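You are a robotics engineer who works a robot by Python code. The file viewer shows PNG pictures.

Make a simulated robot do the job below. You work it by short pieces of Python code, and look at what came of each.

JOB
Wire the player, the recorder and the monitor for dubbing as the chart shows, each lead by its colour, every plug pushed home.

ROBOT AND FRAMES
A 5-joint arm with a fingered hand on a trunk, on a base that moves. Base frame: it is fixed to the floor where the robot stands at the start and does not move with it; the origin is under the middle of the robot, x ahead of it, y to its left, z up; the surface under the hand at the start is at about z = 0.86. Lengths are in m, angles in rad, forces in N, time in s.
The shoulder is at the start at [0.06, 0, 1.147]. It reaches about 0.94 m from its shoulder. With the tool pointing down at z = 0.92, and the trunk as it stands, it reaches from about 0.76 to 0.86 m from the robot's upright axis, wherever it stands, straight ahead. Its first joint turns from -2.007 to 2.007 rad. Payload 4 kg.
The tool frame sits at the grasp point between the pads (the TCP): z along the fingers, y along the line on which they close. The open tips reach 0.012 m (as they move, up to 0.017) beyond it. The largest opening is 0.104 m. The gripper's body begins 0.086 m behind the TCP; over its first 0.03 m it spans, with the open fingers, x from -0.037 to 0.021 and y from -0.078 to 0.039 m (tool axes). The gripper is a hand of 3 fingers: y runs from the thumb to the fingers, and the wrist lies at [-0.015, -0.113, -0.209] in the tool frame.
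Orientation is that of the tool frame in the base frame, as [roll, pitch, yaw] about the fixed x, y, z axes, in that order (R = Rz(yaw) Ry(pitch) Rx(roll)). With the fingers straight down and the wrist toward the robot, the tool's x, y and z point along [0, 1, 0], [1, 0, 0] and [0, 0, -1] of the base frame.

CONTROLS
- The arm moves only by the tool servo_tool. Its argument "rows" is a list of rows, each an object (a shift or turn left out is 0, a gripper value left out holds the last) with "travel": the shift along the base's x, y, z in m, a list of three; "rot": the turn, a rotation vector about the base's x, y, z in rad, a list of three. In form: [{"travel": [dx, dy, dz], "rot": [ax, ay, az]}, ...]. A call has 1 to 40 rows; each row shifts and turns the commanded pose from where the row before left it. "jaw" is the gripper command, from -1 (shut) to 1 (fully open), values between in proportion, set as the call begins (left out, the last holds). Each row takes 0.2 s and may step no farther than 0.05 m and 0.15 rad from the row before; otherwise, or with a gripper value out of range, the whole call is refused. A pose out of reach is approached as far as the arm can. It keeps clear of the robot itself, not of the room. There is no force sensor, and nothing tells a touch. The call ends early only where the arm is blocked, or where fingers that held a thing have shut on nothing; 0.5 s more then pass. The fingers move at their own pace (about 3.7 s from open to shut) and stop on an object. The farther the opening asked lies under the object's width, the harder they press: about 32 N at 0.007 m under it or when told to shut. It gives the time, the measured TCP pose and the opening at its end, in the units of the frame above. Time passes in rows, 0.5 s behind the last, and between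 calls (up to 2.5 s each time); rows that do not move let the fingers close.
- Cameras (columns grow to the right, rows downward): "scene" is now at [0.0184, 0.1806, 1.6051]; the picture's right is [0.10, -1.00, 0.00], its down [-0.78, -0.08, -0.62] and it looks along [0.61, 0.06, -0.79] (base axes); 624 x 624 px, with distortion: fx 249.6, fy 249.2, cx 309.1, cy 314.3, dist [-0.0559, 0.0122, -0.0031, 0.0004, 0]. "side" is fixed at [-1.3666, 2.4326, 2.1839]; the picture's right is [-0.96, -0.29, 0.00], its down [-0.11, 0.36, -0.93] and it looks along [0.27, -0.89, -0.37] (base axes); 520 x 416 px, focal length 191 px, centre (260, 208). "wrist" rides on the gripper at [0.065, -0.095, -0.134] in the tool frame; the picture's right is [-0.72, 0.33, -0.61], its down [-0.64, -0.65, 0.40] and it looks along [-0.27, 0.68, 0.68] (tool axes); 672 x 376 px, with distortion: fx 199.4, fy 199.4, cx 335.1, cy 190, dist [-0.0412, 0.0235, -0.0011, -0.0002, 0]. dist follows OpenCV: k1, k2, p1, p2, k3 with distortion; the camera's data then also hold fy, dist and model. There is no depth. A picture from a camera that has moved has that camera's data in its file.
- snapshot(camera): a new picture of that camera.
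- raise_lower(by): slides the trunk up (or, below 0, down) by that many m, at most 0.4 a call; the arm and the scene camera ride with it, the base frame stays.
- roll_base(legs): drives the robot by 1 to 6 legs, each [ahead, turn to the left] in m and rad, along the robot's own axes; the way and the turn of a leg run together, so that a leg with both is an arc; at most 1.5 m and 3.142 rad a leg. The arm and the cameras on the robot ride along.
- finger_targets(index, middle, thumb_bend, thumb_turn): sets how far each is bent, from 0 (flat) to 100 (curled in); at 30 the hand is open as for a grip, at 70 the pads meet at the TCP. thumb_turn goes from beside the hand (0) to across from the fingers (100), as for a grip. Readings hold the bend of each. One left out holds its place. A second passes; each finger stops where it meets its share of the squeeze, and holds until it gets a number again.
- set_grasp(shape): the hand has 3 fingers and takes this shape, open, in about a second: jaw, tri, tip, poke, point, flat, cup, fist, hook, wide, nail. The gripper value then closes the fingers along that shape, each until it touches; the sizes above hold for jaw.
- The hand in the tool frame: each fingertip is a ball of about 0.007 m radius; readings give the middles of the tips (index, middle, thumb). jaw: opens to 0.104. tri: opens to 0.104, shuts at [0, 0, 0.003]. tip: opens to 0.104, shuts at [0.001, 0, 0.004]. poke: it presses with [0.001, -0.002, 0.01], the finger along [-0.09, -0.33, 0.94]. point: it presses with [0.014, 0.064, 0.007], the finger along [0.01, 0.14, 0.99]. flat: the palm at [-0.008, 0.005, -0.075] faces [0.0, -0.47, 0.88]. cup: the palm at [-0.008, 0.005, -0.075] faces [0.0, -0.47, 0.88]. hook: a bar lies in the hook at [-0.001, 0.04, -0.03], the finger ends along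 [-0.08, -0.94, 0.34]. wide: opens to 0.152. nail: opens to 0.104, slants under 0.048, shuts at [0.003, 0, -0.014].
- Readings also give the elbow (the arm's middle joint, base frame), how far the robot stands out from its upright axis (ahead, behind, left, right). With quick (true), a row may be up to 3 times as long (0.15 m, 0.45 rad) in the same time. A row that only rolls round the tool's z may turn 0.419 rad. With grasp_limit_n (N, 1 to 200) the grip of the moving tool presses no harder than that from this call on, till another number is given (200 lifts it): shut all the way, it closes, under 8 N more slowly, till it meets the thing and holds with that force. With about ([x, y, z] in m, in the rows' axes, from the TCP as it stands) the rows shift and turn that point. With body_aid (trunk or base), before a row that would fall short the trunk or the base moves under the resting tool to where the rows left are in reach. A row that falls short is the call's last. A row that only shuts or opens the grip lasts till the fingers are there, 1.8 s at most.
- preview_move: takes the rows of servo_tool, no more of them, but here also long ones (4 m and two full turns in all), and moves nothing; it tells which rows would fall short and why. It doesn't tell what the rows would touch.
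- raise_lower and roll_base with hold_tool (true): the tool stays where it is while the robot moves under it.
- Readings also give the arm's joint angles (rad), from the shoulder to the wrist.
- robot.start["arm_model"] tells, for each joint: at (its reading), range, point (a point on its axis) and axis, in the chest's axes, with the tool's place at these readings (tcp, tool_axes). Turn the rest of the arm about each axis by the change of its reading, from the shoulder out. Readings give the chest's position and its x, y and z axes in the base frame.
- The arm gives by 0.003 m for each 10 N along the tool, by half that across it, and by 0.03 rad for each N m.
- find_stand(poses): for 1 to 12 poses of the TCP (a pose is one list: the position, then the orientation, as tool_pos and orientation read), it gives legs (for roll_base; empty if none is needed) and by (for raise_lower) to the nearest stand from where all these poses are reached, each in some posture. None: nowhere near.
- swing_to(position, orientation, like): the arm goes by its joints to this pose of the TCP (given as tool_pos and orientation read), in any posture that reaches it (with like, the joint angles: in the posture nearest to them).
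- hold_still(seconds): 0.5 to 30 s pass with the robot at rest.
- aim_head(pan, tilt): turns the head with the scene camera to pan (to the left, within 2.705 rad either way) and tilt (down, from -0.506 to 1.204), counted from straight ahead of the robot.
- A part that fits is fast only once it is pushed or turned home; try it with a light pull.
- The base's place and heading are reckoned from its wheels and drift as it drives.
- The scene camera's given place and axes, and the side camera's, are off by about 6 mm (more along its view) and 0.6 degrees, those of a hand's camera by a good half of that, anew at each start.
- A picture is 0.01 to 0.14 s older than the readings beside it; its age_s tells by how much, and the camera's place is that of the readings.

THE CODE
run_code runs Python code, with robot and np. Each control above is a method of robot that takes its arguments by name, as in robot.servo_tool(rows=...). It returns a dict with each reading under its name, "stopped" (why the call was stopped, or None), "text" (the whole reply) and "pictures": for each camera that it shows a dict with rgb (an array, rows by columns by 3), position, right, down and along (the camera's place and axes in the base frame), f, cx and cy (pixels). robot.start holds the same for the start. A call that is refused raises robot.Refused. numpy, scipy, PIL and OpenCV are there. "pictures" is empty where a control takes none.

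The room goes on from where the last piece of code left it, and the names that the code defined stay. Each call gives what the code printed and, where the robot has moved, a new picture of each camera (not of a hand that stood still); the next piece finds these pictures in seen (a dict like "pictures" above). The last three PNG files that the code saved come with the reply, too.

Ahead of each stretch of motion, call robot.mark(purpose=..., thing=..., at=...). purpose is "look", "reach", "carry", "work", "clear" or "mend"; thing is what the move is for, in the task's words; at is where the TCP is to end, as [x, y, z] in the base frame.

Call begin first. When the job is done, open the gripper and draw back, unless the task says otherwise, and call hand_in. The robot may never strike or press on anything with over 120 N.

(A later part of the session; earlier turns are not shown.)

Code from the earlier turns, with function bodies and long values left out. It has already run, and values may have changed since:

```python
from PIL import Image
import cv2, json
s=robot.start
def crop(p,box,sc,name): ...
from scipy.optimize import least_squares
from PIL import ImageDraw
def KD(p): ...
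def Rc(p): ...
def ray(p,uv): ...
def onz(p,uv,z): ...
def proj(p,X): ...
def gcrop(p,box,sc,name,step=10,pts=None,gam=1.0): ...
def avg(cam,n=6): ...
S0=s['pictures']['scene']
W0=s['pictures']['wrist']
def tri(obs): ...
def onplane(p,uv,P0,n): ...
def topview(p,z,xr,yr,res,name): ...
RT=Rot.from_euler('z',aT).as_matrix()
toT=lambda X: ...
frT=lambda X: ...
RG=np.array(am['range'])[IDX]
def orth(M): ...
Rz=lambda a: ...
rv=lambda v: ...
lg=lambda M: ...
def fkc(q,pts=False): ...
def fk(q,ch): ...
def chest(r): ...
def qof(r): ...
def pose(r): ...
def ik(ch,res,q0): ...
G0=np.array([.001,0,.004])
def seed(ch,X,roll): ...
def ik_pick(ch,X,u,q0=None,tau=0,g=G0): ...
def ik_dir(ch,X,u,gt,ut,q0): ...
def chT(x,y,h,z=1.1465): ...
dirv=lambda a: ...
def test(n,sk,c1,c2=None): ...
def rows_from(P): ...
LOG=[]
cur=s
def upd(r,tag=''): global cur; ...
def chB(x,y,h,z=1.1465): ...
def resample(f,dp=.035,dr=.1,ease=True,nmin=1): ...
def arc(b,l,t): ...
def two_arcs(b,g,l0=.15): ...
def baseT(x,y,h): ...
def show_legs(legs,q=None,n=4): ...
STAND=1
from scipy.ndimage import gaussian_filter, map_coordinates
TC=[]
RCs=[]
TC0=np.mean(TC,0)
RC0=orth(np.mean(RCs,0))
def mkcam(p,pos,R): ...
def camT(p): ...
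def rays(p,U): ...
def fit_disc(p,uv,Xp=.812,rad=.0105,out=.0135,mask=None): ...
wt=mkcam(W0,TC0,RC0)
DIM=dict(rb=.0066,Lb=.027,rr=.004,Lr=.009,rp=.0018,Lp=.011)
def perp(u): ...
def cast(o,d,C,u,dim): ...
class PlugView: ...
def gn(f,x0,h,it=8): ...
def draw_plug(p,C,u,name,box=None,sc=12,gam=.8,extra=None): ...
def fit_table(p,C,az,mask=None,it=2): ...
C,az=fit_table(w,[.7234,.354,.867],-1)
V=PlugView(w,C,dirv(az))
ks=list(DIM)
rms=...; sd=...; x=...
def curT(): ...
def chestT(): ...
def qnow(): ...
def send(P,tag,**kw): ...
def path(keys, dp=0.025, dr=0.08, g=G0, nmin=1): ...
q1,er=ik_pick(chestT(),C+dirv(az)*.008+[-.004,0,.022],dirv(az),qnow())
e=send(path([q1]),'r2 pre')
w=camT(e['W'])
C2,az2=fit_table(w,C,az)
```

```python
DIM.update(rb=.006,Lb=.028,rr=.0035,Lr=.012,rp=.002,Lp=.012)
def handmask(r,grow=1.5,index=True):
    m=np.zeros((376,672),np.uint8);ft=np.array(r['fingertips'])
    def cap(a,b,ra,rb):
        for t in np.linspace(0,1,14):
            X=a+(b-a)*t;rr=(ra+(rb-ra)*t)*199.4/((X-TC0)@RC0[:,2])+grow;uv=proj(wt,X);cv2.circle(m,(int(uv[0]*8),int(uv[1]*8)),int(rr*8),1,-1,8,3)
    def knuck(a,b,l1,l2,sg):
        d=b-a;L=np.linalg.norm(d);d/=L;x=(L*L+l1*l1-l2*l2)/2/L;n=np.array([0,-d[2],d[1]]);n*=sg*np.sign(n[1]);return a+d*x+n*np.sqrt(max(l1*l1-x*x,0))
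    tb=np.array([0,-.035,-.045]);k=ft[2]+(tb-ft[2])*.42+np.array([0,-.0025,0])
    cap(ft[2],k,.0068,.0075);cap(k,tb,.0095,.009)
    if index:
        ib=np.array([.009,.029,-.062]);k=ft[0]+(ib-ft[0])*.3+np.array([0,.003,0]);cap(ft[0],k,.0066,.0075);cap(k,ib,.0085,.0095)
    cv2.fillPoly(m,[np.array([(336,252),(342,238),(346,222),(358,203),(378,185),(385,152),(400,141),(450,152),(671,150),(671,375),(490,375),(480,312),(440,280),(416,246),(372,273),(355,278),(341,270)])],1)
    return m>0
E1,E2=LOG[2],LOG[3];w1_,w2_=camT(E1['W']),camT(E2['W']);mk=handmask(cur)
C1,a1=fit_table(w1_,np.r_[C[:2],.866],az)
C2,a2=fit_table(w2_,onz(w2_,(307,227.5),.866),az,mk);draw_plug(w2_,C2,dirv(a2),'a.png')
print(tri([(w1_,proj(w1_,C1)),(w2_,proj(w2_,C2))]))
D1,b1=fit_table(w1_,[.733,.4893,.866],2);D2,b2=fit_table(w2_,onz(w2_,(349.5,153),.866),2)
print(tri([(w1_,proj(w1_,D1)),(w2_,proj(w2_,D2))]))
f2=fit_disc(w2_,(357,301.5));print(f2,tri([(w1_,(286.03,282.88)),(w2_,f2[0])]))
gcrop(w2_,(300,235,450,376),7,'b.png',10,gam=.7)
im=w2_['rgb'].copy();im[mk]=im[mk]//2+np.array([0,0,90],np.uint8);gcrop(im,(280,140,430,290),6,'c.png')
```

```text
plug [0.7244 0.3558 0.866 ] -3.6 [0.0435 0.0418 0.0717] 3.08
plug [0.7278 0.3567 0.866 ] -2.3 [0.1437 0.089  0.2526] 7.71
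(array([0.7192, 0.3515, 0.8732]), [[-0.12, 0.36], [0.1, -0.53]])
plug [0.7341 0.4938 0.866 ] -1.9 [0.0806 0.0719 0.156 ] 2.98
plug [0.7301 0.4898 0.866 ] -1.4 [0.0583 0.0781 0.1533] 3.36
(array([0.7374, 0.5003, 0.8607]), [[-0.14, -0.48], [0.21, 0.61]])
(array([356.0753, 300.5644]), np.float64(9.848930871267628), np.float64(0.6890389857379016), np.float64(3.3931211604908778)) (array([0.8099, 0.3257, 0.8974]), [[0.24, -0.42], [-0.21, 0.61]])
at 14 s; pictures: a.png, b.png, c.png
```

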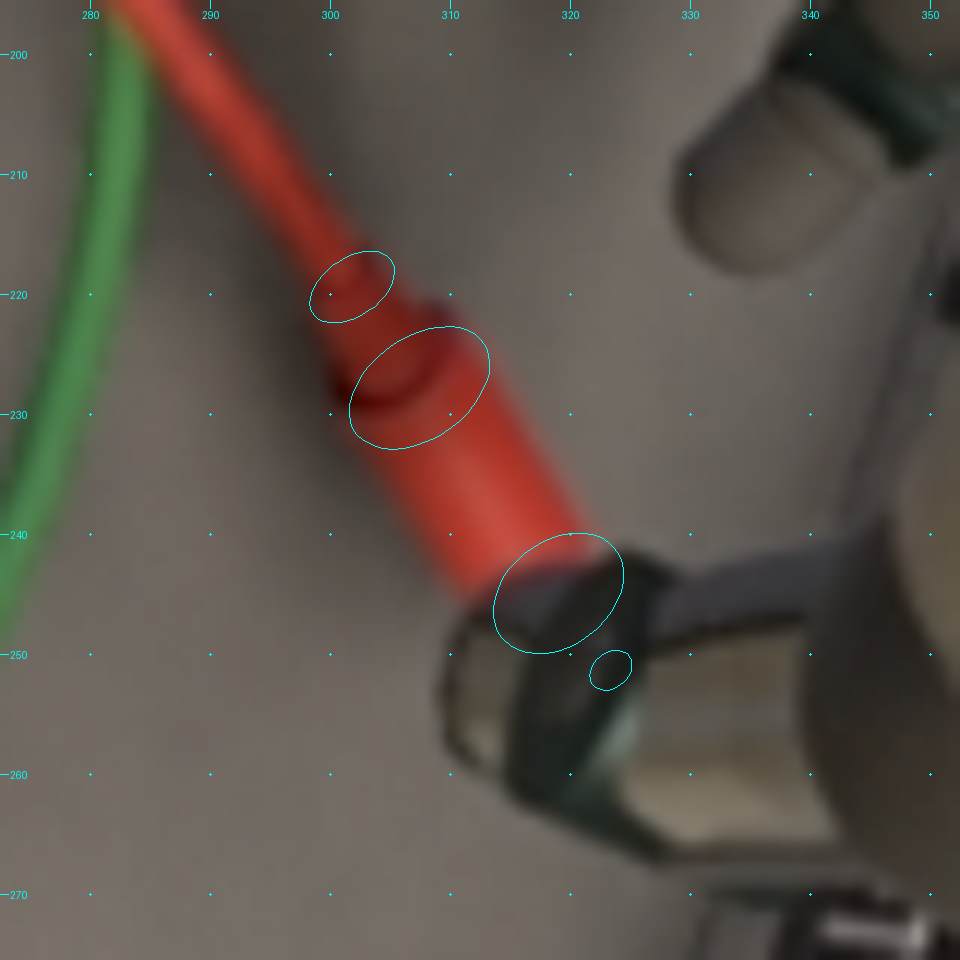

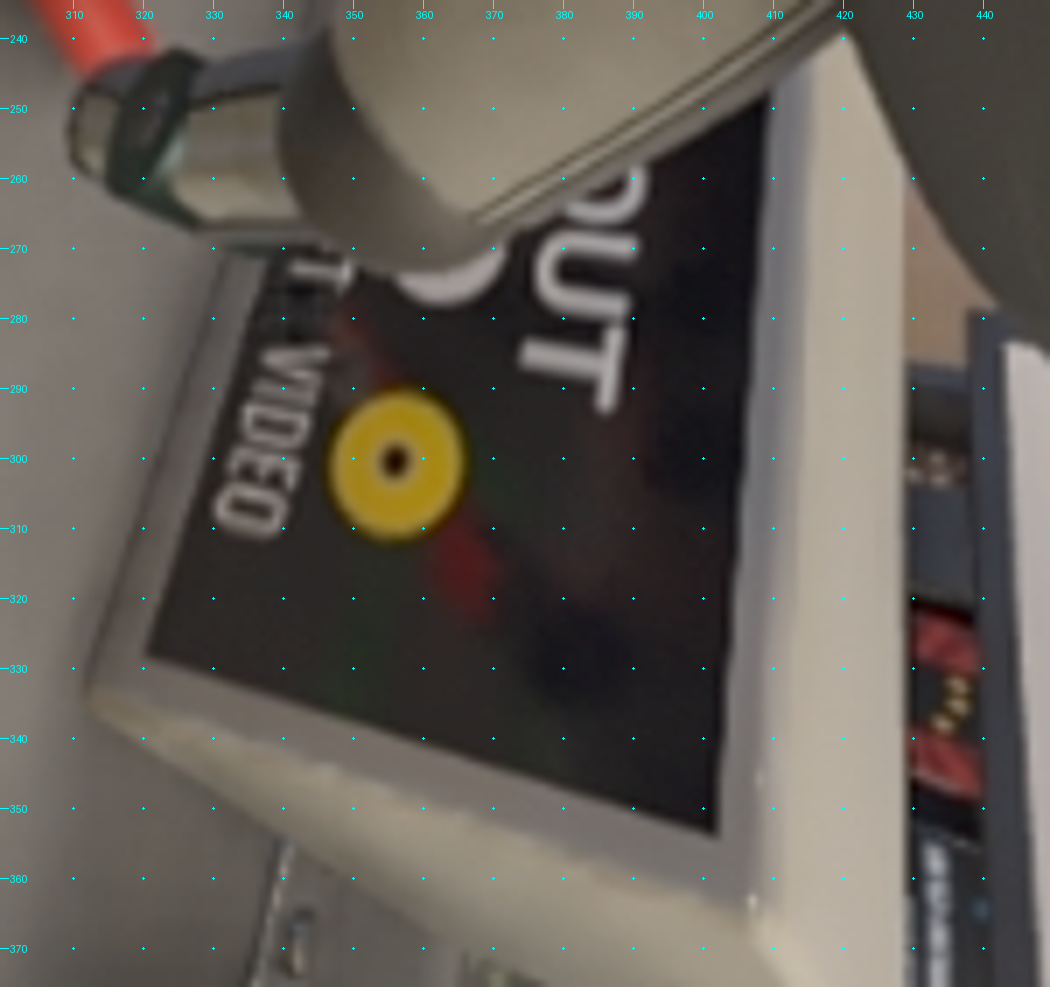

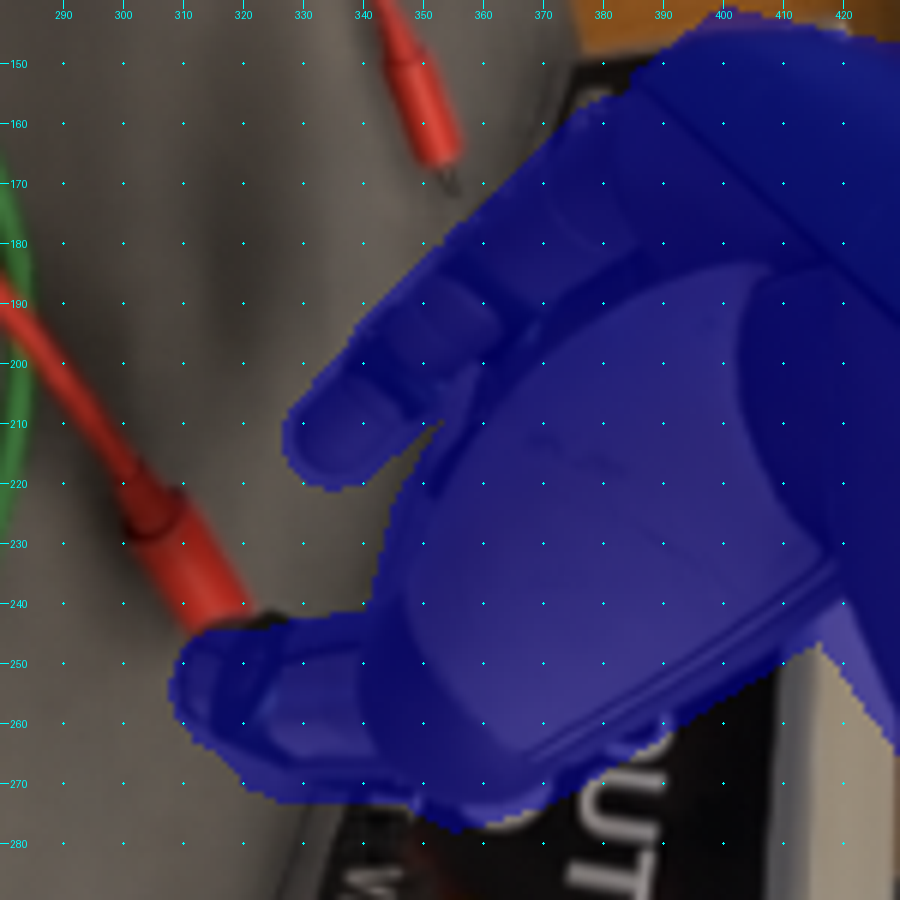

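```python
def fit_table(p,C,az,mask=None,it=2,rng=5):
    C=np.array(C,float);u=dirv(az);a=perp(u)[0]
    V=PlugView(p,C,u,mask,pad=6)
    C=min([C+u*t*1e-3+a*l*1e-3 for t in np.linspace(-rng,rng,9) for l in np.linspace(-rng,rng,7)],key=lambda c:np.sum(V.res(c,u)**2))
    for k in range(it):
        V=PlugView(p,C,dirv(az),mask,pad=4 if k<it-1 else 3)
        C=min([C+dirv(az)*t*1e-3 for t in np.linspace(-4,4,9)],key=lambda c:np.sum(V.res(c,dirv(az))**2))
        x,sd,rms=gn(lambda x:V.res(C+np.r_[x[:2],0]*1e-3,dirv(az+x[2])),[0,0,0],[.2,.2,.7]);C=C+np.r_[x[:2],0]*1e-3;az+=x[2]
    print('plug',C,round(az,1),sd,round(rms,2));return C,az
mk=handmask(cur,3.5)
C2,a2=fit_table(w2_,C1,az,mk);draw_plug(w2_,C2,dirv(a2),'a.png')
print(tri([(w1_,proj(w1_,C1)),(w2_,proj(w2_,C2))]))
# joint adjustment
PAR={}
def par(n,v,sd): PAR.setdefault(n,[v,v,sd])
for i in range(3):
    par(f'dW{i}',0,[.003,.003,.004][i]);par(f'wW{i}',0,.006);par(f'dS{i}',0,[.006,.006,.009][i]);par(f'wS{i}',0,.0105)
par('zt',.86,.004);par('zs',.894,.02);par('Xp',.814,1e-5);par('dXr',0,.001);par('dXm',0,.002);par('sp',.035,.002)
for n,v in dict(pL=.366,pi=.551,rL=.161,oL=-.024,mA=-.234,mB=-.286,mO=-.347).items():par('Y'+n,v,1e-5 if n=='pL' else .02)
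LM={}
for nm,k,o,dx in [('pR','pL',1,0),('pL','pL',0,0),('pV','pL',-1,0),('iR','pi',1,0),('iL','pi',0,0),('iV','pi',-1,0),('rV','rL',1,'dXr'),('rL','rL',0,'dXr'),('rR','rL',-1,'dXr'),('oV','oL',1,'dXr'),('oL','oL',0,'dXr'),('oR','oL',-1,'dXr'),('mA','mA',0,'dXm'),('mB','mB',0,'dXm'),('mO','mO',0,'dXm')]:
    LM[nm]=lambda v,k=k,o=o,dx=dx:np.array([v['Xp']+(v[dx] if dx else 0),v['Y'+k]+o*v['sp'],v['zs']])
SOCK=list(LM)
def free_lm(n,X,dz=None):
    par(n+'x',X[0],.05);par(n+'y',X[1],.05)
    if dz is None:par(n+'z',X[2],.05);LM[n]=lambda v:np.array([v[n+'x'],v[n+'y'],v[n+'z']])
    else:LM[n]=lambda v:np.array([v[n+'x'],v[n+'y'],v['zt']+dz])
OBS={}
def ob(i,c,n,uv,sd): OBS.setdefault((i,c),{})[n]=(np.array(uv,float),sd)
val=lambda:{k:x[0] for k,x in PAR.items()}
PIV=np.array([.75,.2,0])
def standX(st,v=None):
    v=v or val();Q=Rz(v.get(f'st{st}a',0));return Q,PIV-Q@PIV+np.array([v.get(f'st{st}x',0),v.get(f'st{st}y',0),0])
def calcam(i,c,v=None,world=False,noise=False):
    v=v or val();e=LOG[i]
    if 'c'+c not in e:q=camT(e[c]);e['c'+c]=(q['position'],Rc(q))
    o,R=e['c'+c];i=i%len(LOG)
    d=np.array([v[f'd{c}{k}']+(v.get(f'n{i}{c}d{k}',0) if noise else 0) for k in range(3)]);w_=np.array([v[f'w{c}{k}']+(v.get(f'n{i}{c}w{k}',0) if noise else 0) for k in range(3)])
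    o=o+R@d;R=R@cv2.Rodrigues(w_)[0]
    if world:Q,t=standX(e['stand'],v);o=Q@o+t;R=Q@R
    return mkcam(e[c],o,R)
def toolcam(i=-1,v=None):
    v=v or val();return mkcam(LOG[i]['W'],TC0+RC0@np.array([v[f'dW{k}'] for k in range(3)]),RC0@cv2.Rodrigues(np.array([v[f'wW{k}'] for k in range(3)],float))[0])
def lmT(n,st=None):
    Q,t=standX(STAND if st is None else st);return Q.T@((LM[n](val()) if isinstance(n,str) else np.array(n))-t)
def fproj(p,X):
    Xc=(X-p['position'])@np.array([p['right'],p['down'],p['along']]).T;x=Xc[:,0]/Xc[:,2];y=Xc[:,1]/Xc[:,2];r=x*x+y*y;k=p['dist'];f=1+k[0]*r+k[1]*r*r
    return np.c_[p['f']*(x*f+2*k[2]*x*y+k[3]*(r+2*x*x))+p['cx'],p['fy']*(y*f+k[2]*(r+2*y*y)+2*k[3]*x*y)+p['cy']]
TIPS=[(s['fingertips'][0],(342.2,184.8),.6),(s['fingertips'][1],(353,194.2),.6),(s['fingertips'][2],(299,296),2.5),(cur['fingertips'][0],(335.2,212),.4),(cur['fingertips'][2],(318,252.5),1.5)]
def BA(verbose=True,only=None):
    for (i,c) in OBS:
        st=LOG[i]['stand']
        for k,sd in zip('xya',(.03,.03,.03)):par(f'st{st}{k}',val().get(f'st{st-1}{k}',0),sd)
        for k in range(3):par(f'n{i}{c}d{k}',0,.0003);par(f'n{i}{c}w{k}',0,.0007)
    ks=[k for k in PAR if only is None or only(k)];m=np.array([PAR[k][1] for k in ks]);sd=np.array([PAR[k][2] for k in ks]);v0=val()
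    def res(x,det=False):
        v=dict(v0);v.update(zip(ks,m+x*sd));out=[x]
        for (i,c),O in OBS.items():
            cam=calcam(i,c,v,True,True);d=fproj(cam,np.array([LM[n](v) for n in O]))-np.array([o[0] for o in O.values()]);z=d/np.array([o[1] for o in O.values()])[:,None]
            out.append((z/(1+(z/3)**2)**.25).ravel())
            if det and (i>=len(LOG)-det):print(i,c,{n:x_.round(1).tolist() for n,x_ in zip(O,d)})
        d=fproj(toolcam(0,v),np.array([t[0] for t in TIPS]))-np.array([t[1] for t in TIPS]);out.append((d/np.array([t[2] for t in TIPS])[:,None]).ravel())
        if det:print('tips',d.round(1).tolist())
        return np.concatenate(out)
    o=least_squares(res,(np.array([PAR[k][0] for k in ks])-m)/sd,max_nfev=12,ftol=1e-4);sg=np.sqrt(np.diag(np.linalg.inv(o.jac.T@o.jac)))*sd
    for k,x in zip(ks,m+o.x*sd):PAR[k][0]=x
    if verbose:
        res(o.x,verbose);print('cost',round(2*o.cost,1),len(o.fun)-len(ks),'|',', '.join(f'{k} {PAR[k][0]*1e3:.1f}±{g*1e3:.1f}' for k,g in zip(ks,sg) if k[:2] in('dW','wW','zt','zs','sp','dX','Yr','Yo') or k.startswith(f'st{STAND}')))
def add_socks(i,c,names=None,sd=.15,guess=None):
    i=i%len(LOG);cam=calcam(i,c,None,True,True);mk=handmask(LOG[i]['r'],3) if c=='W' else None;H,Wd=cam['rgb'].shape[:2]
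    for n in names:
        uv=guess[n] if guess and n in guess else proj(cam,LM[n](val()))
        f=fit_disc(cam,uv,.814,.01,.016,mk);f=fit_disc(cam,f[0],.814,.01,.0135,mk)
        if np.linalg.norm(f[0]-uv)>2 or f[3]>8:print('  note',i,c,n,np.round(uv,1),f[0].round(1),np.round(f[1:],2))
        ob(i,c,n,f[0],sd)
add_socks(0,'S',SOCK,.2)
add_socks(0,'W',['mO'],.3,dict(mO=(87.7,110.2)))
add_socks(2,'W',['iR','iL','iV','pR','pL','pV'],.15,dict(iR=(341,177.7),iL=(336,187),iV=(330.7,197.5),pR=(306.5,243.5),pL=(296.7,261.7),pV=(286,283)))
add_socks(2,'S',['iR','iL','iV','mA','mB','mO'],.2,dict(iR=(75,392.3),iL=(87,389),iV=(98.7,386),mA=(328,324),mB=(341.2,320.3),mO=(356.5,316)))
add_socks(3,'W',['pV'],.15,dict(pV=(356,300.5)))
free_lm('r2',C1,.006);ob(2,'W','r2',proj(w1_,C1),.2);ob(3,'W','r2',proj(w2_,C2),.3)
free_lm('r1',D1,.006);ob(2,'W','r1',proj(w1_,D1+dirv(b1)*.014),.25);ob(3,'W','r1',proj(w2_,D2+dirv(b2)*.014),.25)
free_lm('c1',[.814,.293,.866]);ob(2,'W','c1',(257,301),.5);ob(3,'W','c1',(320,328.3),.5)
free_lm('c2',[.814,.293,.944]);ob(2,'W','c2',(304.7,316.3),.5);ob(3,'W','c2',(402,353.8),.5)
free_lm('c3',[.814,.285,.86],0);ob(2,'W','c3',(250.7,306.2),.8);ob(3,'W','c3',(311.3,334.5),.8);ob(0,'S','c3',(242,291.3),.8)
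free_lm('tr',[.495,-.463,.86],0);ob(0,'W','tr',(205,266),1);ob(2,'S','tr',(433,390),.8);ob(0,'S','tr',(450.5,322.5),1)
free_lm('tl',[.493,.654,.86],0);ob(1,'W','tl',(299.5,229.7),.7);ob(2,'S','tl',(20.5,532.5),.8);ob(0,'S','tl',(134.5,379.5),1)
free_lm('mt',[.814,-.398,1.056]);ob(0,'W','mt',(117,36),1);ob(2,'S','mt',(378.3,280.7),.7);ob(0,'S','mt',(411.5,231),.7)
import time;t0=time.time();BA(9);print(time.time()-t0);print(lmT('r2'))
```

```text
plug [0.7228 0.3554 0.866 ] -4.1 [0.0467 0.037  0.1281] 3.45
(array([0.727 , 0.358 , 0.8624]), [[0.06, -0.22], [-0.05, 0.31]])
Traceback (most recent call last):
  File "code12", line 77, in <module>
    add_socks(0,'S',SOCK,.2)
    ~~~~~~~~~^^^^^^^^^^^^^^^
  File "code12", line 71, in add_socks
    i=i%len(LOG);cam=calcam(i,c,None,True,True);mk=handmask(LOG[i]['r'],3) if c=='W' else None;H,Wd=cam['rgb'].shape[:2]
                     ~~~~~~^^^^^^^^^^^^^^^^^^^^
  File "code12", line 40, in calcam
    o=o+R@d;R=R@cv2.Rodrigues(w_)[0]
                ~~~~~~~~~~~~~^^^^
cv2.error: OpenCV(4.12.0) /io/opencv/modules/calib3d/src/calibration_base.cpp:151: error: (-210:Unsupported format or combination of formats) The matrices must have 32f or 64f data type in function 'Rodrigues'
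at 14 s; pictures: a.png
```

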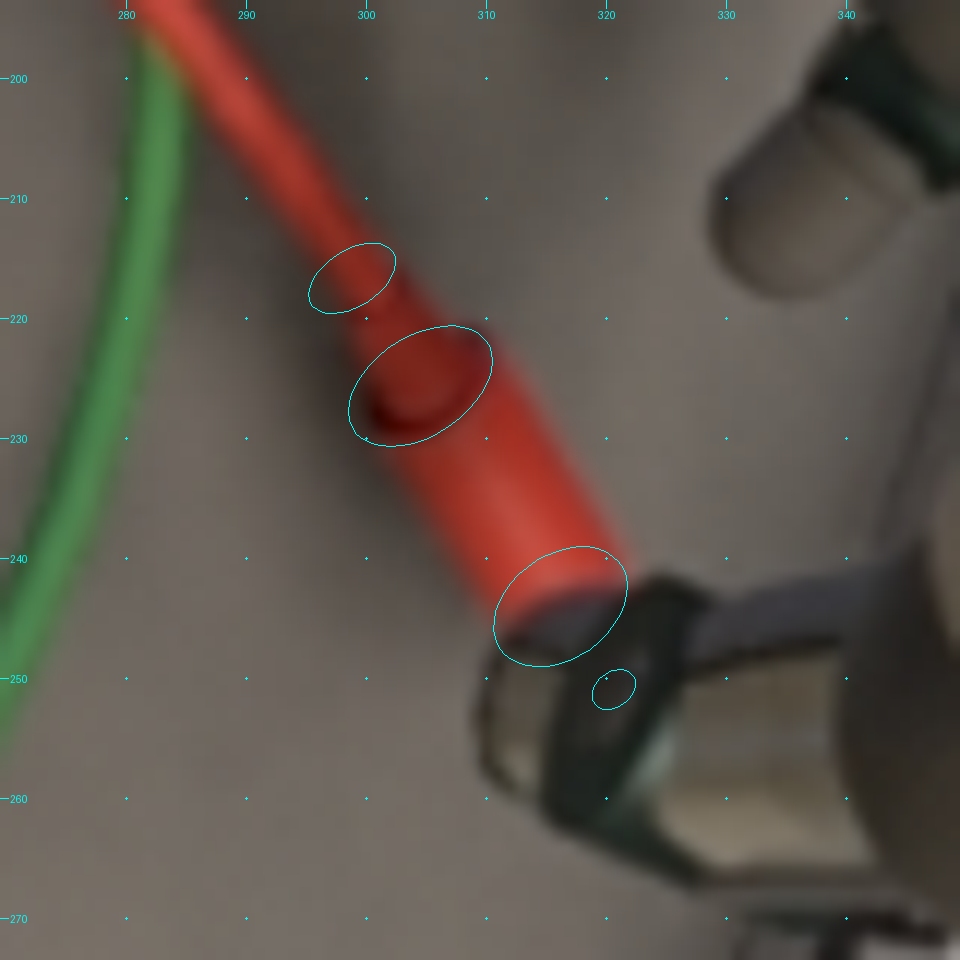

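```python
for k in PAR:PAR[k]=[float(x) for x in PAR[k]]
def par(n,v,sd): PAR.setdefault(n,[float(v),float(v),sd])
def _res(s_,C,u,dim=None,img=False):
    pa,an=cast(s_.o,s_.d,C,u,dim or DIM);cy=(pa==1)|(pa==2)|(pa==4)
    F=np.stack([cy]+[cy*f(k*an) for k in(1,2) for f in(np.cos,np.sin)]+[pa==2,pa==4,pa==5,pa==3,pa==0],-1).astype(np.float32)
    F=F.reshape(s_.sh[0]//5,5,s_.sh[1]//5,5,-1).mean((1,3));out=[];M=s_.I.copy()
    sh=np.stack([gaussian_filter(1-F[...,-1],4,order=o)*(8 if sum(o) else 1) for o in((0,0),(0,1),(1,0))],-1)[s_.m]
    for chs,sg,wt_ in(([0],SIG[0],1),([1,2],SIG[1],1.)):
        G=gaussian_filter(F,(sg,sg,0))[s_.m];A=np.c_[G,G[:,-1:]*s_.uv,G[:,:1]*s_.uv,G[:,-1:]*sh]
        c=np.linalg.solve(A.T@A+np.diag([1e-3,.02,.02,.3,.3,.3,.3,1e-3,1e-3,1e-3,.01,.01,1,1]+[.02 if chs==[0] else 30]*3),A.T@s_.I[s_.m][:,chs]);out.append(wt_*(A@c-s_.I[s_.m][:,chs]).ravel())
        for i,k in enumerate(chs):M[...,k][s_.m]=(A@c)[:,i]
    return M if img else np.concatenate(out)
PlugView.res=_res;SIG=[.55,1.0]
VV=[(PlugView(w1_,C1,dirv(a1)),C1,a1),(PlugView(w2_,C2,dirv(a2),mk),C2,a2),(PlugView(w2_,D2,dirv(b2)),D2,b2)]
def fall(x):
    SIG[:]=x[15:17];dm=dict(zip(DIM,x[9:15]*1e-3))
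    return np.concatenate([V.res(c+np.r_[x[3*i:3*i+2],0]*1e-3,dirv(a+x[3*i+2]),dm) for i,(V,c,a) in enumerate(VV)])
x,sd,rms=gn(fall,[0]*9+[DIM[k]*1e3 for k in DIM]+[.55,1.],[.2,.2,.7]*3+[.2]*6+[.05,.05]);print(x,rms);SIG[:]=x[15:17]
C1,a1=fit_table(w1_,C1,a1,rng=1);C2,a2=fit_table(w2_,C2,a2,mk,rng=1);D1,b1=fit_table(w1_,D1,b1,rng=1);D2,b2=fit_table(w2_,D2,b2,rng=1);draw_plug(w2_,C2,dirv(a2),'a.png')
add_socks(0,'S',SOCK,.2)
add_socks(0,'W',['mO'],.3,dict(mO=(87.7,110.2)))
add_socks(2,'W',['iR','iL','iV','pR','pL','pV'],.15,dict(iR=(341,177.7),iL=(336,187),iV=(330.7,197.5),pR=(306.5,243.5),pL=(296.7,261.7),pV=(286,283)))
add_socks(2,'S',['iR','iL','iV','mA','mB','mO'],.2,dict(iR=(75,392.3),iL=(87,389),iV=(98.7,386),mA=(328,324),mB=(341.2,320.3),mO=(356.5,316)))
add_socks(3,'W',['pV'],.15,dict(pV=(356,300.5)))
free_lm('r2',C1,.006);ob(2,'W','r2',proj(w1_,C1+dirv(a1)*.008),.2);ob(3,'W','r2',proj(w2_,C2+dirv(a2)*.008),.3)
free_lm('r1',D1,.006);ob(2,'W','r1',proj(w1_,D1+dirv(b1)*.014),.25);ob(3,'W','r1',proj(w2_,D2+dirv(b2)*.014),.25)
free_lm('c1',[.814,.293,.866]);ob(2,'W','c1',(257,301),.5);ob(3,'W','c1',(320,328.3),.5)
free_lm('c2',[.814,.293,.944]);ob(2,'W','c2',(304.7,316.3),.5);ob(3,'W','c2',(402,353.8),.5)
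free_lm('c3',[.814,.285,.86],0);ob(2,'W','c3',(250.7,306.2),.8);ob(3,'W','c3',(311.3,334.5),.8);ob(0,'S','c3',(242,291.3),.8)
free_lm('tr',[.495,-.463,.86],0);ob(0,'W','tr',(205,266),1);ob(2,'S','tr',(433,390),.8);ob(0,'S','tr',(450.5,322.5),1)
free_lm('tl',[.493,.654,.86],0);ob(1,'W','tl',(299.5,229.7),.7);ob(2,'S','tl',(20.5,532.5),.8);ob(0,'S','tl',(134.5,379.5),1)
free_lm('mt',[.814,-.398,1.056]);ob(0,'W','mt',(117,36),1);ob(2,'S','mt',(378.3,280.7),.7);ob(0,'S','mt',(411.5,231),.7)
import time;t0=time.time();BA(9);print(time.time()-t0);print(lmT('r2'))
```

```text
[ 0.3085  0.0568  0.1775  0.3957  0.2973  0.0138  0.572   0.9147  0.1021  5.7189 27.8552  3.1973 12.4771  2.1188 12.3567  0.9643  1.2705] 3.1401498580670366
plug [0.7244 0.3559 0.866 ] -3.3 [0.0542 0.0452 0.0669] 3.16
plug [0.7228 0.3554 0.866 ] -4.1 [0.0621 0.0472 0.113 ] 3.55
plug [0.7339 0.494  0.866 ] -1.8 [0.0806 0.0746 0.1332] 2.4
plug [0.7301 0.4903 0.866 ] -1.7 [0.0629 0.0779 0.1299] 2.61
  note 0 S pL [221.9 288.5] [222.  288.7] [8.95 0.3  8.5 ]
  note 0 S pV [230.7 287.2] [230.8 287.3] [9.54 0.54 9.82]
  note 0 S iL [174.2 295.5] [174.8 295.8] [9.55 0.32 8.05]
  note 0 S iV [183.3 294.2] [183.7 294.4] [9.22 0.3  8.49]
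  note 0 S rL [273.2 281. ] [273.4 281.1] [9.84 0.3  9.17]
  note 0 S oV [309.5 275.7] [309.5 275.9] [9.57 0.35 8.5 ]
  note 0 S oL [317.7 274.5] [317.7 274.7] [ 9.23  0.4  12.76]
  note 0 S mA [365.8 267.7] [366.1 267.7] [ 9.5   0.3  12.01]
  note 2 S mA [328 324] [328.1 324. ] [10.84  0.58  8.69]
0 S {'pR': [-0.0, 0.1], 'pL': [0.0, -0.1], 'pV': [-0.1, 0.0], 'iR': [0.0, -0.0], 'iL': [-0.0, -0.1], 'iV': [-0.0, 0.0], 'rV': [0.0, -0.0], 'rL': [-0.0, -0.0], 'rR': [-0.0, -0.0], 'oV': [0.0, -0.0], 'oL': [0.0, -0.1], 'oR': [-0.1, 0.1], 'mA': [0.0, 0.0], 'mB': [-0.0, 0.0], 'mO': [0.0, -0.0], 'c3': [0.6, 0.3], 'tr': [-0.1, 0.7], 'tl': [-1.4, 0.7], 'mt': [0.5, -0.4]}
0 W {'mO': [-0.0, -0.1], 'tr': [0.5, 0.5], 'mt': [-0.1, 0.3]}
2 W {'iR': [0.0, 0.0], 'iL': [-0.0, 0.0], 'iV': [0.0, -0.1], 'pR': [0.0, 0.0], 'pL': [0.1, -0.1], 'pV': [-0.0, -0.0], 'r2': [-0.0, 0.3], 'r1': [-0.1, -0.0], 'c1': [-0.0, 0.0], 'c2': [0.1, -0.1], 'c3': [0.1, -0.2]}
2 S {'iR': [0.0, 0.0], 'iL': [0.0, -0.0], 'iV': [0.0, 0.0], 'mA': [-0.0, -0.0], 'mB': [0.0, 0.0], 'mO': [0.1, 0.0], 'tr': [-0.6, -0.5], 'tl': [-0.1, -0.1], 'mt': [-0.5, -0.1]}
3 W {'pV': [-0.1, 0.1], 'r2': [-0.0, -0.4], 'r1': [0.1, 0.2], 'c1': [0.0, -0.0], 'c2': [-0.1, 0.1], 'c3': [0.1, 0.1]}
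1 W {'tl': [-0.4, 0.4]}
tips [[0.8, 0.1], [-0.7, -0.1], [0.6, -0.3], [-0.1, 0.0], [1.1, 0.4]]
cost 29.8 108 | dW0 -0.0±0.7, wW0 4.1±3.9, dW1 0.8±0.8, wW1 1.9±2.9, dW2 -4.7±1.6, wW2 9.7±2.2, zt 857.9±1.5, zs 899.1±1.1, dXr -0.2±0.7, dXm -0.5±1.3, sp 34.1±0.2, YrL 161.8±1.0, YoL -21.2±1.4, st1x 11.0±1.5, st1y 7.9±1.3, st1a 23.2±3.4
0.4230177402496338
[0.7323 0.3555 0.8639]
at 14 s; pictures: a.png
```

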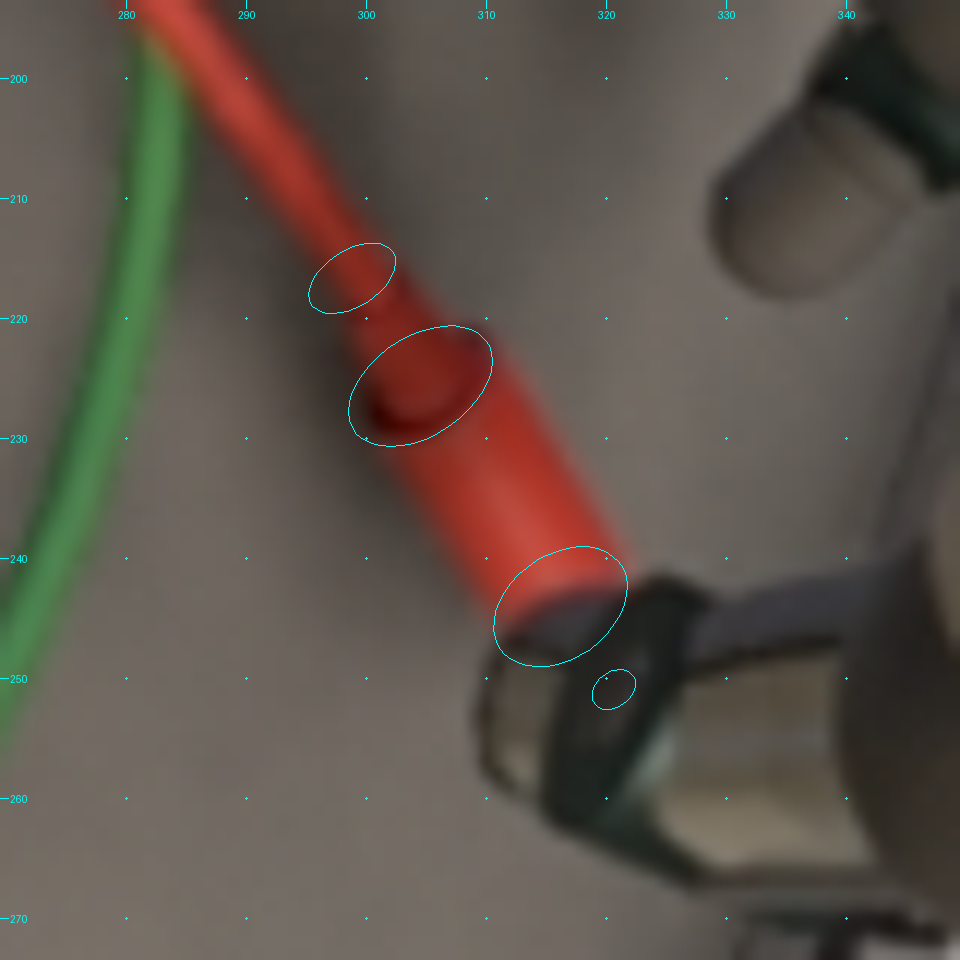

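```python
SIG[:]=[.7,1.2];DIM.update(rb=.0059,rr=.0033)
G0=np.array([.0002,-.0006,.0037])
def ik_pick(ch,X,u,q0=None,tau=0):
    if q0 is None:q0=seed(ch,X,0)
    return ik(ch,lambda p,R:np.r_[p+R@G0-X,.3*R[:,1]@u,.3*(R[2,1]+np.sin(tau))],q0)
def tipsT():
    p,R=curT();return p+np.array(cur['fingertips'])@R.T
zt=val()['zt'];w=calcam(-1,'W');C,az=fit_table(w,onz(w,proj(w2_,C2),zt+.006),a2,mk,rng=1)
X=C+dirv(az)*.013;X[2]=zt+.0075
q1,er=ik_pick(chestT(),X,dirv(az),qnow(),tau=-.02);print(np.degrees(q1),er)
e=send(path([q1],dp=.007),'r2 down',jaw=-.58);print(tipsT())
w=calcam(-1,'W');C,az=fit_table(w,C,az,handmask(cur,3),rng=2);draw_plug(w,C,dirv(az),'a.png',extra=proj(w,tipsT()))
```

```text
plug [0.7251 0.3565 0.8639] -4.2 [0.0606 0.0482 0.1149] 3.57
[-77.1219  55.3579  86.1197  -8.8878 -43.3687] 8.216085907532037e-09
r2 down t 15.7 stop None tcp [0.596, 0.5588, 0.8726] w 0.0218 tips [[-0.0003, 0.0186, 0.0041], [-0.009, -0.0034, -0.0477], [-0.0007, -0.0181, 0.0037]] bend [61.0, 93.0, 61.0, 100.0] q [-77.2  55.1  86.1  -8.5 -43.2] base [0.2877, -0.0821, -0.125] chz 1.1466
  n 5 T [0.7373 0.3565 0.8735] err mm [0.88 0.27 4.81] deg [0.16 0.12 0.21]
[[0.7409 0.3749 0.8705]
 [0.7207 0.3532 0.9191]
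 [0.7385 0.3383 0.8702]]
plug [0.7281 0.3578 0.8639] -2.4 [0.1162 0.064  0.2217] 4.97
at 16 s; pictures: scene, wrist, side, a.png
```

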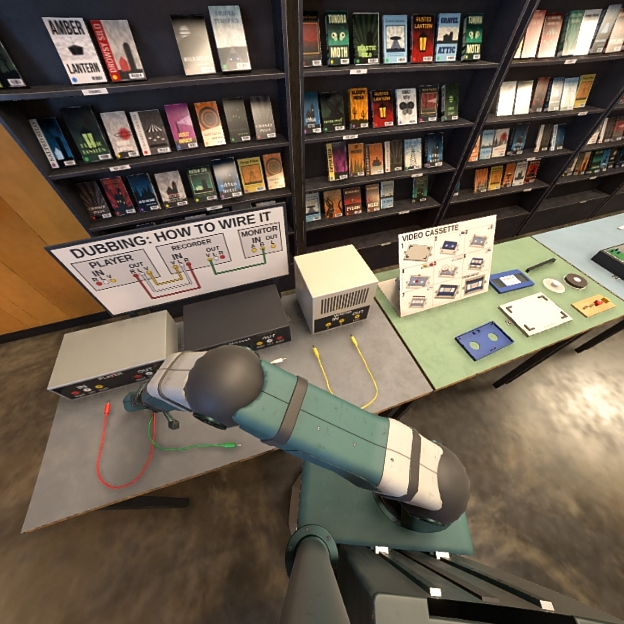

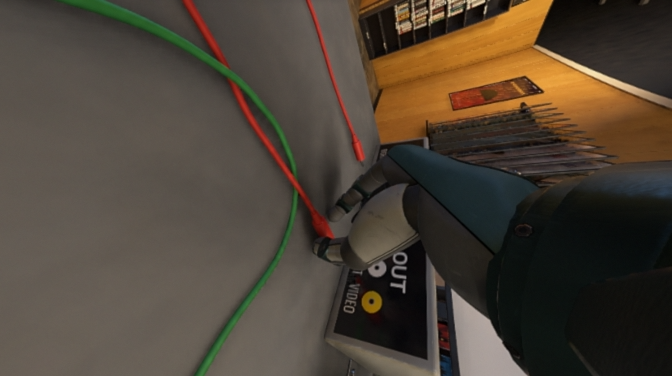

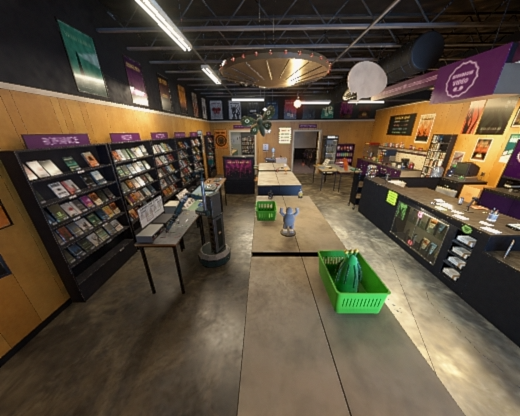

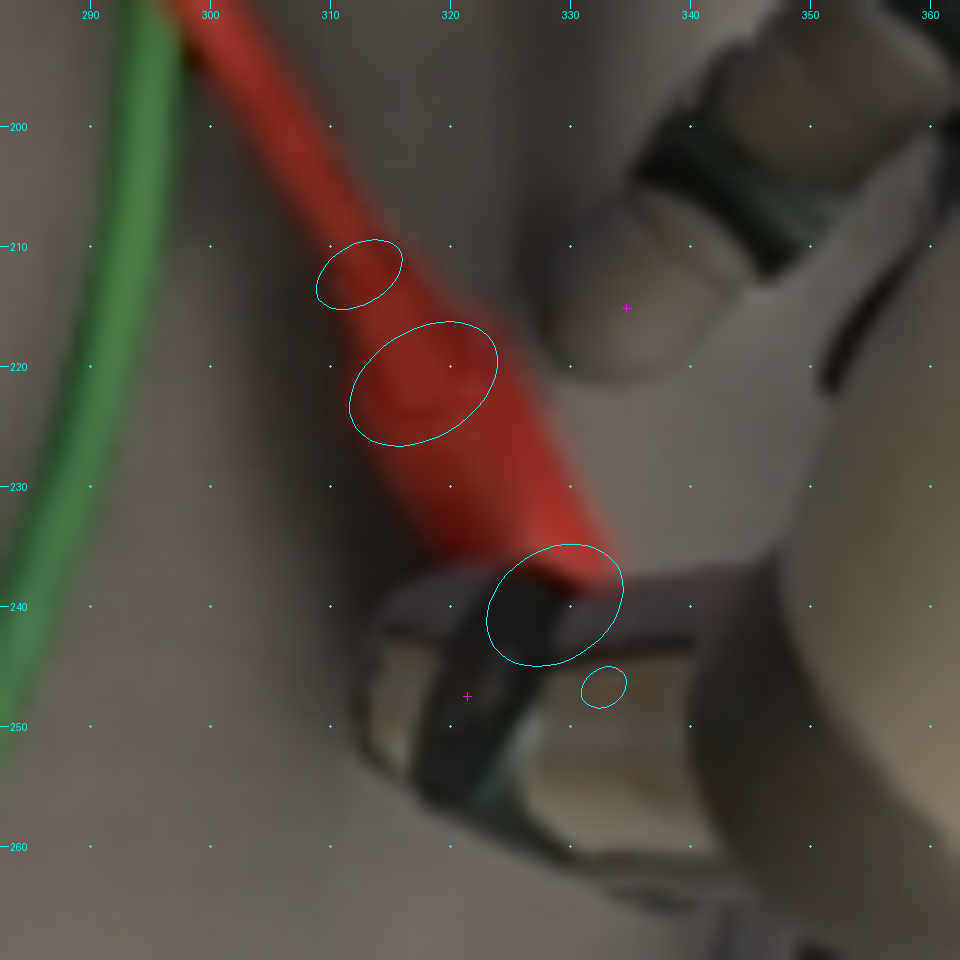

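```python
add_socks(4,'W',['pV','pL'],.15)
for k in [(2,'W'),(3,'W')]:
    for n in('r1','r2'):OBS[k][n]=(OBS[k][n][0],.8)
par('dXf',.0007,.0007)
LM['c3']=lambda v:np.array([v['Xp']+v['dXf'],v['c3y'],v['zt']])
LM['c1']=lambda v:np.array([v['Xp']+.0002,v['c1y'],v['c1z']])
LM['c2']=lambda v:np.array([v['Xp']+.0002,v['c1y'],v['c2z']])
LM['mt']=lambda v:np.array([v['Xp']+v['dXf']+v['dXm'],v['mty'],v['mtz']])
BA(9);print(lmT('r2'),lmT('c1'),lmT('c2'),lmT('c3'))
w=calcam(-1,'W');gcrop(w,(300,235,450,376),7,'b.png',10,gam=.7,pts=proj(w,np.array([lmT(n) for n in('c1','c2','c3','pV','pL')])))
for e in LOG:
    W=e['W'];R=Rc(W)@RC0.T;p=W['position']-R@TC0;pm,Rm=pose(e['r']);pf,Rf=fk(qof(e['r']),chest(e['r']));print((pm-p)*1e3,(pf-p)*1e3,lg(Rm@R.T)*1e3,lg(Rf@R.T)*1e3)
print(cur['text'])
```

```text
0 S {'pR': [-0.0, 0.1], 'pL': [0.0, -0.1], 'pV': [-0.1, 0.0], 'iR': [0.0, -0.0], 'iL': [0.0, -0.0], 'iV': [-0.0, 0.0], 'rV': [0.0, -0.0], 'rL': [-0.0, -0.0], 'rR': [-0.0, 0.0], 'oV': [0.1, -0.0], 'oL': [0.0, -0.1], 'oR': [-0.1, 0.1], 'mA': [0.1, 0.0], 'mB': [0.0, -0.0], 'mO': [-0.0, -0.0], 'c3': [0.6, 0.8], 'tr': [-0.0, 0.3], 'tl': [-1.1, 0.6], 'mt': [0.8, -0.4]}
0 W {'mO': [-0.0, -0.1], 'tr': [0.5, 0.7], 'mt': [-0.3, 0.3]}
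2 W {'iR': [0.0, 0.0], 'iL': [-0.0, 0.0], 'iV': [0.0, -0.1], 'pR': [0.1, 0.0], 'pL': [0.1, -0.0], 'pV': [0.0, 0.0], 'r2': [-0.5, 0.4], 'r1': [-0.6, 0.2], 'c1': [-0.1, -0.2], 'c2': [0.0, -0.0], 'c3': [-0.7, -1.0]}
2 S {'iR': [0.0, -0.0], 'iL': [0.0, -0.0], 'iV': [0.0, -0.0], 'mA': [-0.0, -0.0], 'mB': [0.0, 0.0], 'mO': [0.0, 0.0], 'tr': [-0.6, -0.7], 'tl': [-0.3, 0.3], 'mt': [-0.1, 0.2]}
3 W {'pV': [0.0, 0.0], 'r2': [0.5, -0.3], 'r1': [0.6, -0.2], 'c1': [0.1, -0.0], 'c2': [-0.1, 0.1], 'c3': [0.1, 0.3]}
1 W {'tl': [-0.2, 0.8]}
4 W {'pV': [-0.0, 0.1], 'pL': [-0.1, -0.1]}
tips [[0.8, 0.1], [-0.7, -0.1], [0.6, -0.5], [-0.1, -0.0], [1.1, 0.2]]
cost 36.1 112 | dW0 -0.1±0.6, wW0 6.8±3.5, dW1 1.4±0.7, wW1 2.1±2.8, dW2 -4.8±1.6, wW2 9.7±2.0, zt 862.8±1.3, zs 900.1±1.0, dXr -0.3±0.7, dXm -0.5±1.2, sp 34.0±0.2, YrL 162.2±0.9, YoL -20.6±1.3, st1x 12.2±1.3, st1y 8.4±1.2, st1a 21.4±3.3, dXf 1.2±0.7
[0.7278 0.3523 0.8688] [0.804  0.2906 0.8703] [0.804  0.2906 0.9475] [0.8049 0.2834 0.8628]
[-0.8819  0.8721 -0.7823] [-0.4857  0.0072 -0.5038] [ 0.5078 -1.2632 -0.8489] [ 1.5152  0.174  -3.0662]
[-0.7195 -0.3303  0.2325] [-2.1419 -0.7598 -0.5049] [-0.475  -0.9633  0.3864] [-1.986  -0.6092 -1.2853]
[0.1541 1.3291 0.5401] [-1.222   0.8686 -1.5343] [-0.0947 -0.5187 -0.0684] [-1.7338  0.1691 -1.8334]
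[ 0.0451  0.7723 -0.2286] [-1.4247  1.0806 -0.4054] [ 0.1782 -2.4373 -4.7479] [ 2.06   -1.8413 -3.5537]
[-0.9322 -1.8314 -0.8964] [-1.816  -0.6573 -2.4995] [-2.5258 -2.8776 -4.6838] [-3.6159 -0.087  -4.5259]
time: 15.7
tool_pos: [0.596, 0.5588, 0.8726]
orientation: [3.119, 0.53, -2.924]
gripper_width: 0.0218
shape: tip
bend: [61.0, 93.0, 61.0, 100.0]
fingertips: [[-0.0003, 0.0186, 0.0041], [-0.009, -0.0034, -0.0477], [-0.0007, -0.0181, 0.0037]]
joint angles: [-1.347, 0.962, 0.0, 1.503, 0.0, -0.148, -0.754]
elbow: [0.4463, 0.1892, 1.3108]
joints allow a turn about the tool's z of: [0.0, 0.0]
trunk travel left (down, up): [-0.66, 0.33]
robot x, y, heading: [0.2877, -0.0821, -0.125]
stands out: [0.286, 0.286, 0.72, 0.326]
chest position: [0.2837, -0.0851, 1.1466]
chest axes: [[0.9921, -0.1253, 0.0003], [0.1253, 0.9921, 0.0002], [-0.0003, -0.0002, 1.0]]
head pan, tilt: [0.099, 0.906]
at 16 s; pictures: b.png
```

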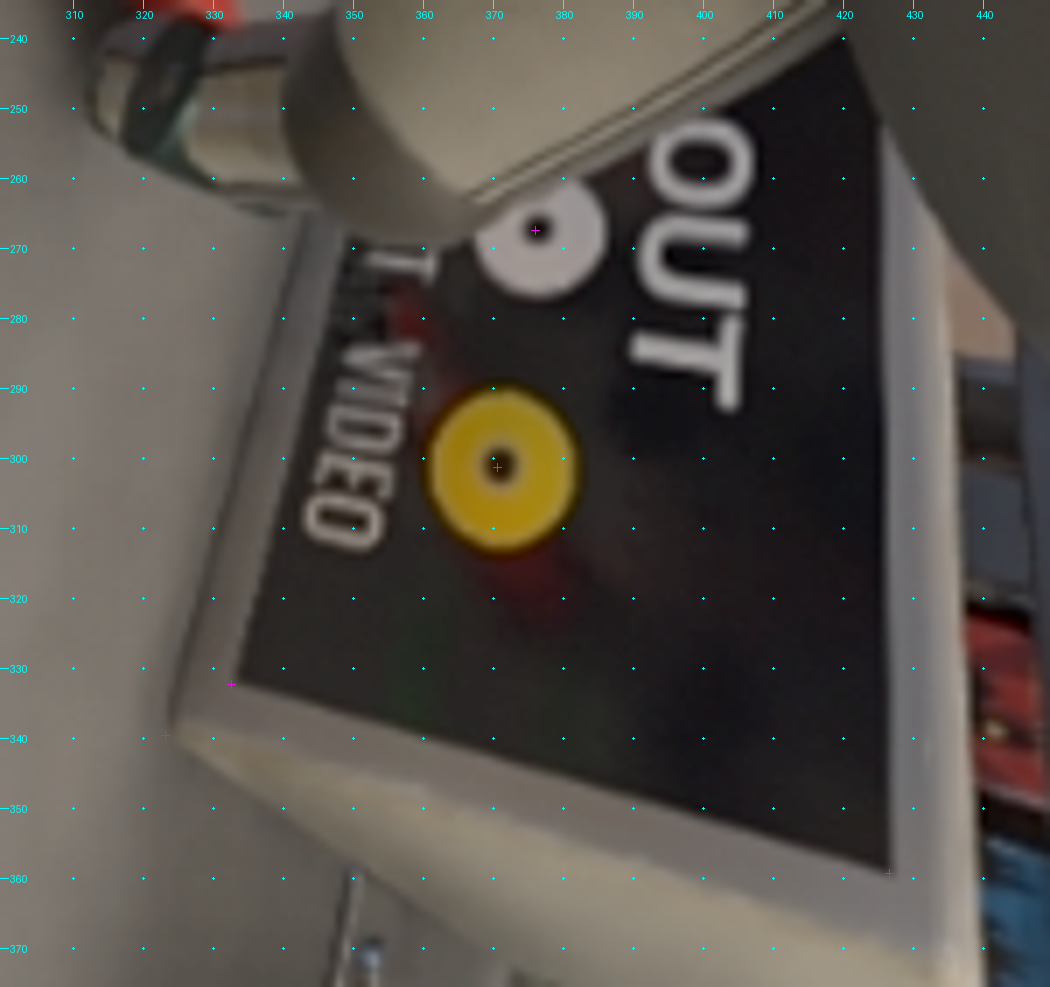

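```python
print(robot.preview_move(rows=[dict(travel=[0,0,0])]))
print(frT(tipsT()))
PAR['zt']=[.863,.863,.0006]
ob(4,'W','c1',(333.2,332.2),.5);ob(4,'W','c2',(427,359.7),.5);ob(4,'W','c3',(323.7,339),.8)
BA(1);zt=val()['zt']
w=calcam(-1,'W');C=onz(w,(317.3,220),zt+.006);print(C)
for i in (2,3):print(onz(calcam(i,'W'),OBS[(i,'W')]['r2'][0],zt+.006))
```

```text
{'stopped': None, 'text': 'every row is in reach\nfingertips at the last pose, as now bent (base frame): [[0.594, 0.578, 0.866], [0.582, 0.552, 0.914], [0.603, 0.543, 0.867]]', 'every row is in reach': '', 'fingertips at the last pose, as now bent (base frame)': [[0.594, 0.578, 0.866], [0.582, 0.552, 0.914], [0.603, 0.543, 0.867]], 'pictures': {}}
[[0.5949 0.5793 0.8705]
 [0.5821 0.5526 0.9191]
 [0.6035 0.5437 0.8702]]
4 W {'pV': [-0.0, 0.1], 'pL': [-0.1, -0.0], 'c1': [-0.1, 0.1], 'c2': [0.2, -0.3], 'c3': [-0.0, 0.3]}
tips [[0.8, 0.1], [-0.7, -0.0], [0.7, -0.7], [-0.1, -0.0], [1.1, 0.2]]
cost 36.5 118 | dW0 -0.0±0.6, wW0 6.5±3.4, dW1 1.3±0.7, wW1 2.0±2.7, dW2 -5.1±1.3, wW2 9.3±1.9, zt 863.0±0.5, zs 900.3±0.6, dXr -0.3±0.7, dXm -0.5±1.2, sp 34.0±0.2, YrL 162.3±0.9, YoL -20.4±1.2, st1x 12.4±1.0, st1y 8.6±0.9, st1a 21.2±3.2, dXf 1.2±0.6
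[0.7199 0.3529 0.869 ]
[0.7278 0.3527 0.869 ]
[0.7267 0.3513 0.869 ]
at 16 s; pictures: scene, wrist, side
```

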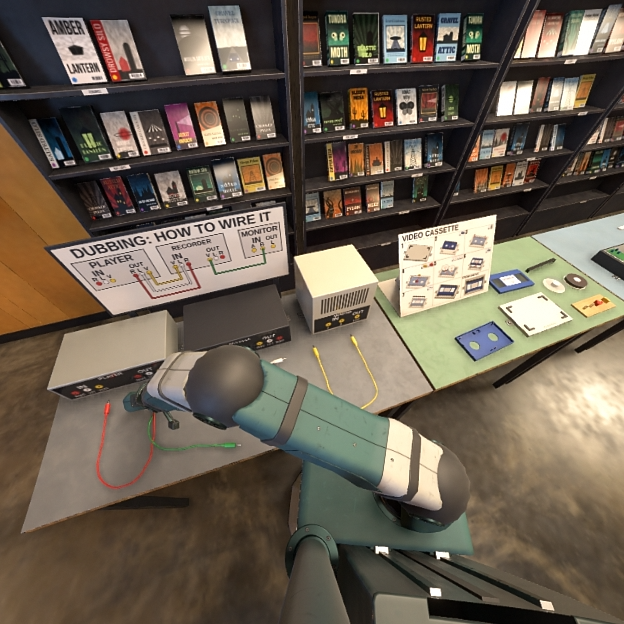

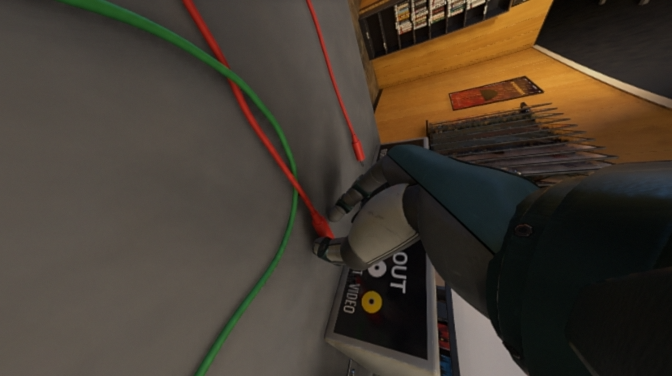

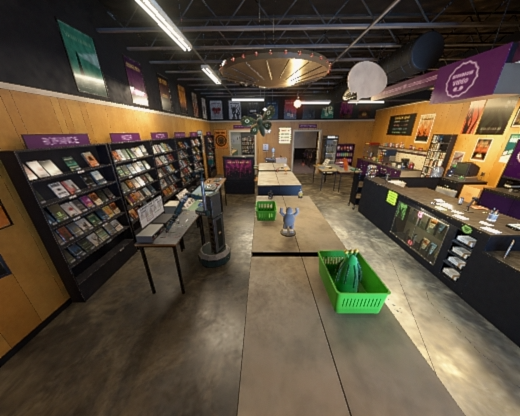

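```python
def step(ds,tag,**kw):
    p0,R0_=curT();e=upd(robot.servo_tool(rows=[dict(travel=frT(np.array(d,float)*1e-3).tolist()) for d in ds],**kw),tag);p,R=curT()
    print('  T',p,'moved mm',((p-p0)*1e3).round(2),'deg',np.degrees(lg(R@R0_.T)).round(2));return e
step([[-1,-1,4.3],[-4.5,-3,.3]],'r2 centre')
step([[0,0,0]],'r2 shut',jaw=-1,grasp_limit_n=15);print(tipsT())
w=calcam(-1,'W');draw_plug(w,C,dirv(-3.5),'a.png',extra=proj(w,tipsT()))
```

```text
r2 centre t 16.6 stop None tcp [0.5916, 0.5555, 0.8749] w 0.0228 tips [[-0.0003, 0.0186, 0.0041], [-0.009, -0.0034, -0.0477], [0.0005, -0.0185, 0.0036]] bend [61.0, 93.0, 61.0, 100.0] q [-77.4  53.9  88.1  -9.3 -43. ] base [0.2877, -0.0821, -0.125] chz 1.1465
  T [0.7319 0.3509 0.8747] moved mm [-5.32 -5.57  1.17] deg [-0.05  0.11 -0.05]
r2 shut t 18.1 stop None tcp [0.5933, 0.5557, 0.8801] w 0.0034 tips [[0.0055, 0.0011, 0.0022], [-0.0094, -0.0043, -0.0523], [-0.0012, -0.006, 0.0011]] bend [72.0, 96.0, 68.0, 100.0] q [-77.3  53.5  88.   -9.2 -43.1] base [0.2877, -0.0821, -0.125] chz 1.1467
  T [0.7332 0.3518 0.8804] moved mm [1.21 0.87 5.77] deg [ 0.33 -0.16 -0.01]
[[0.7296 0.3532 0.8758]
 [0.7146 0.3474 0.9302]
 [0.7343 0.3457 0.8799]]
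at 18 s; pictures: scene, wrist, side, a.png
```

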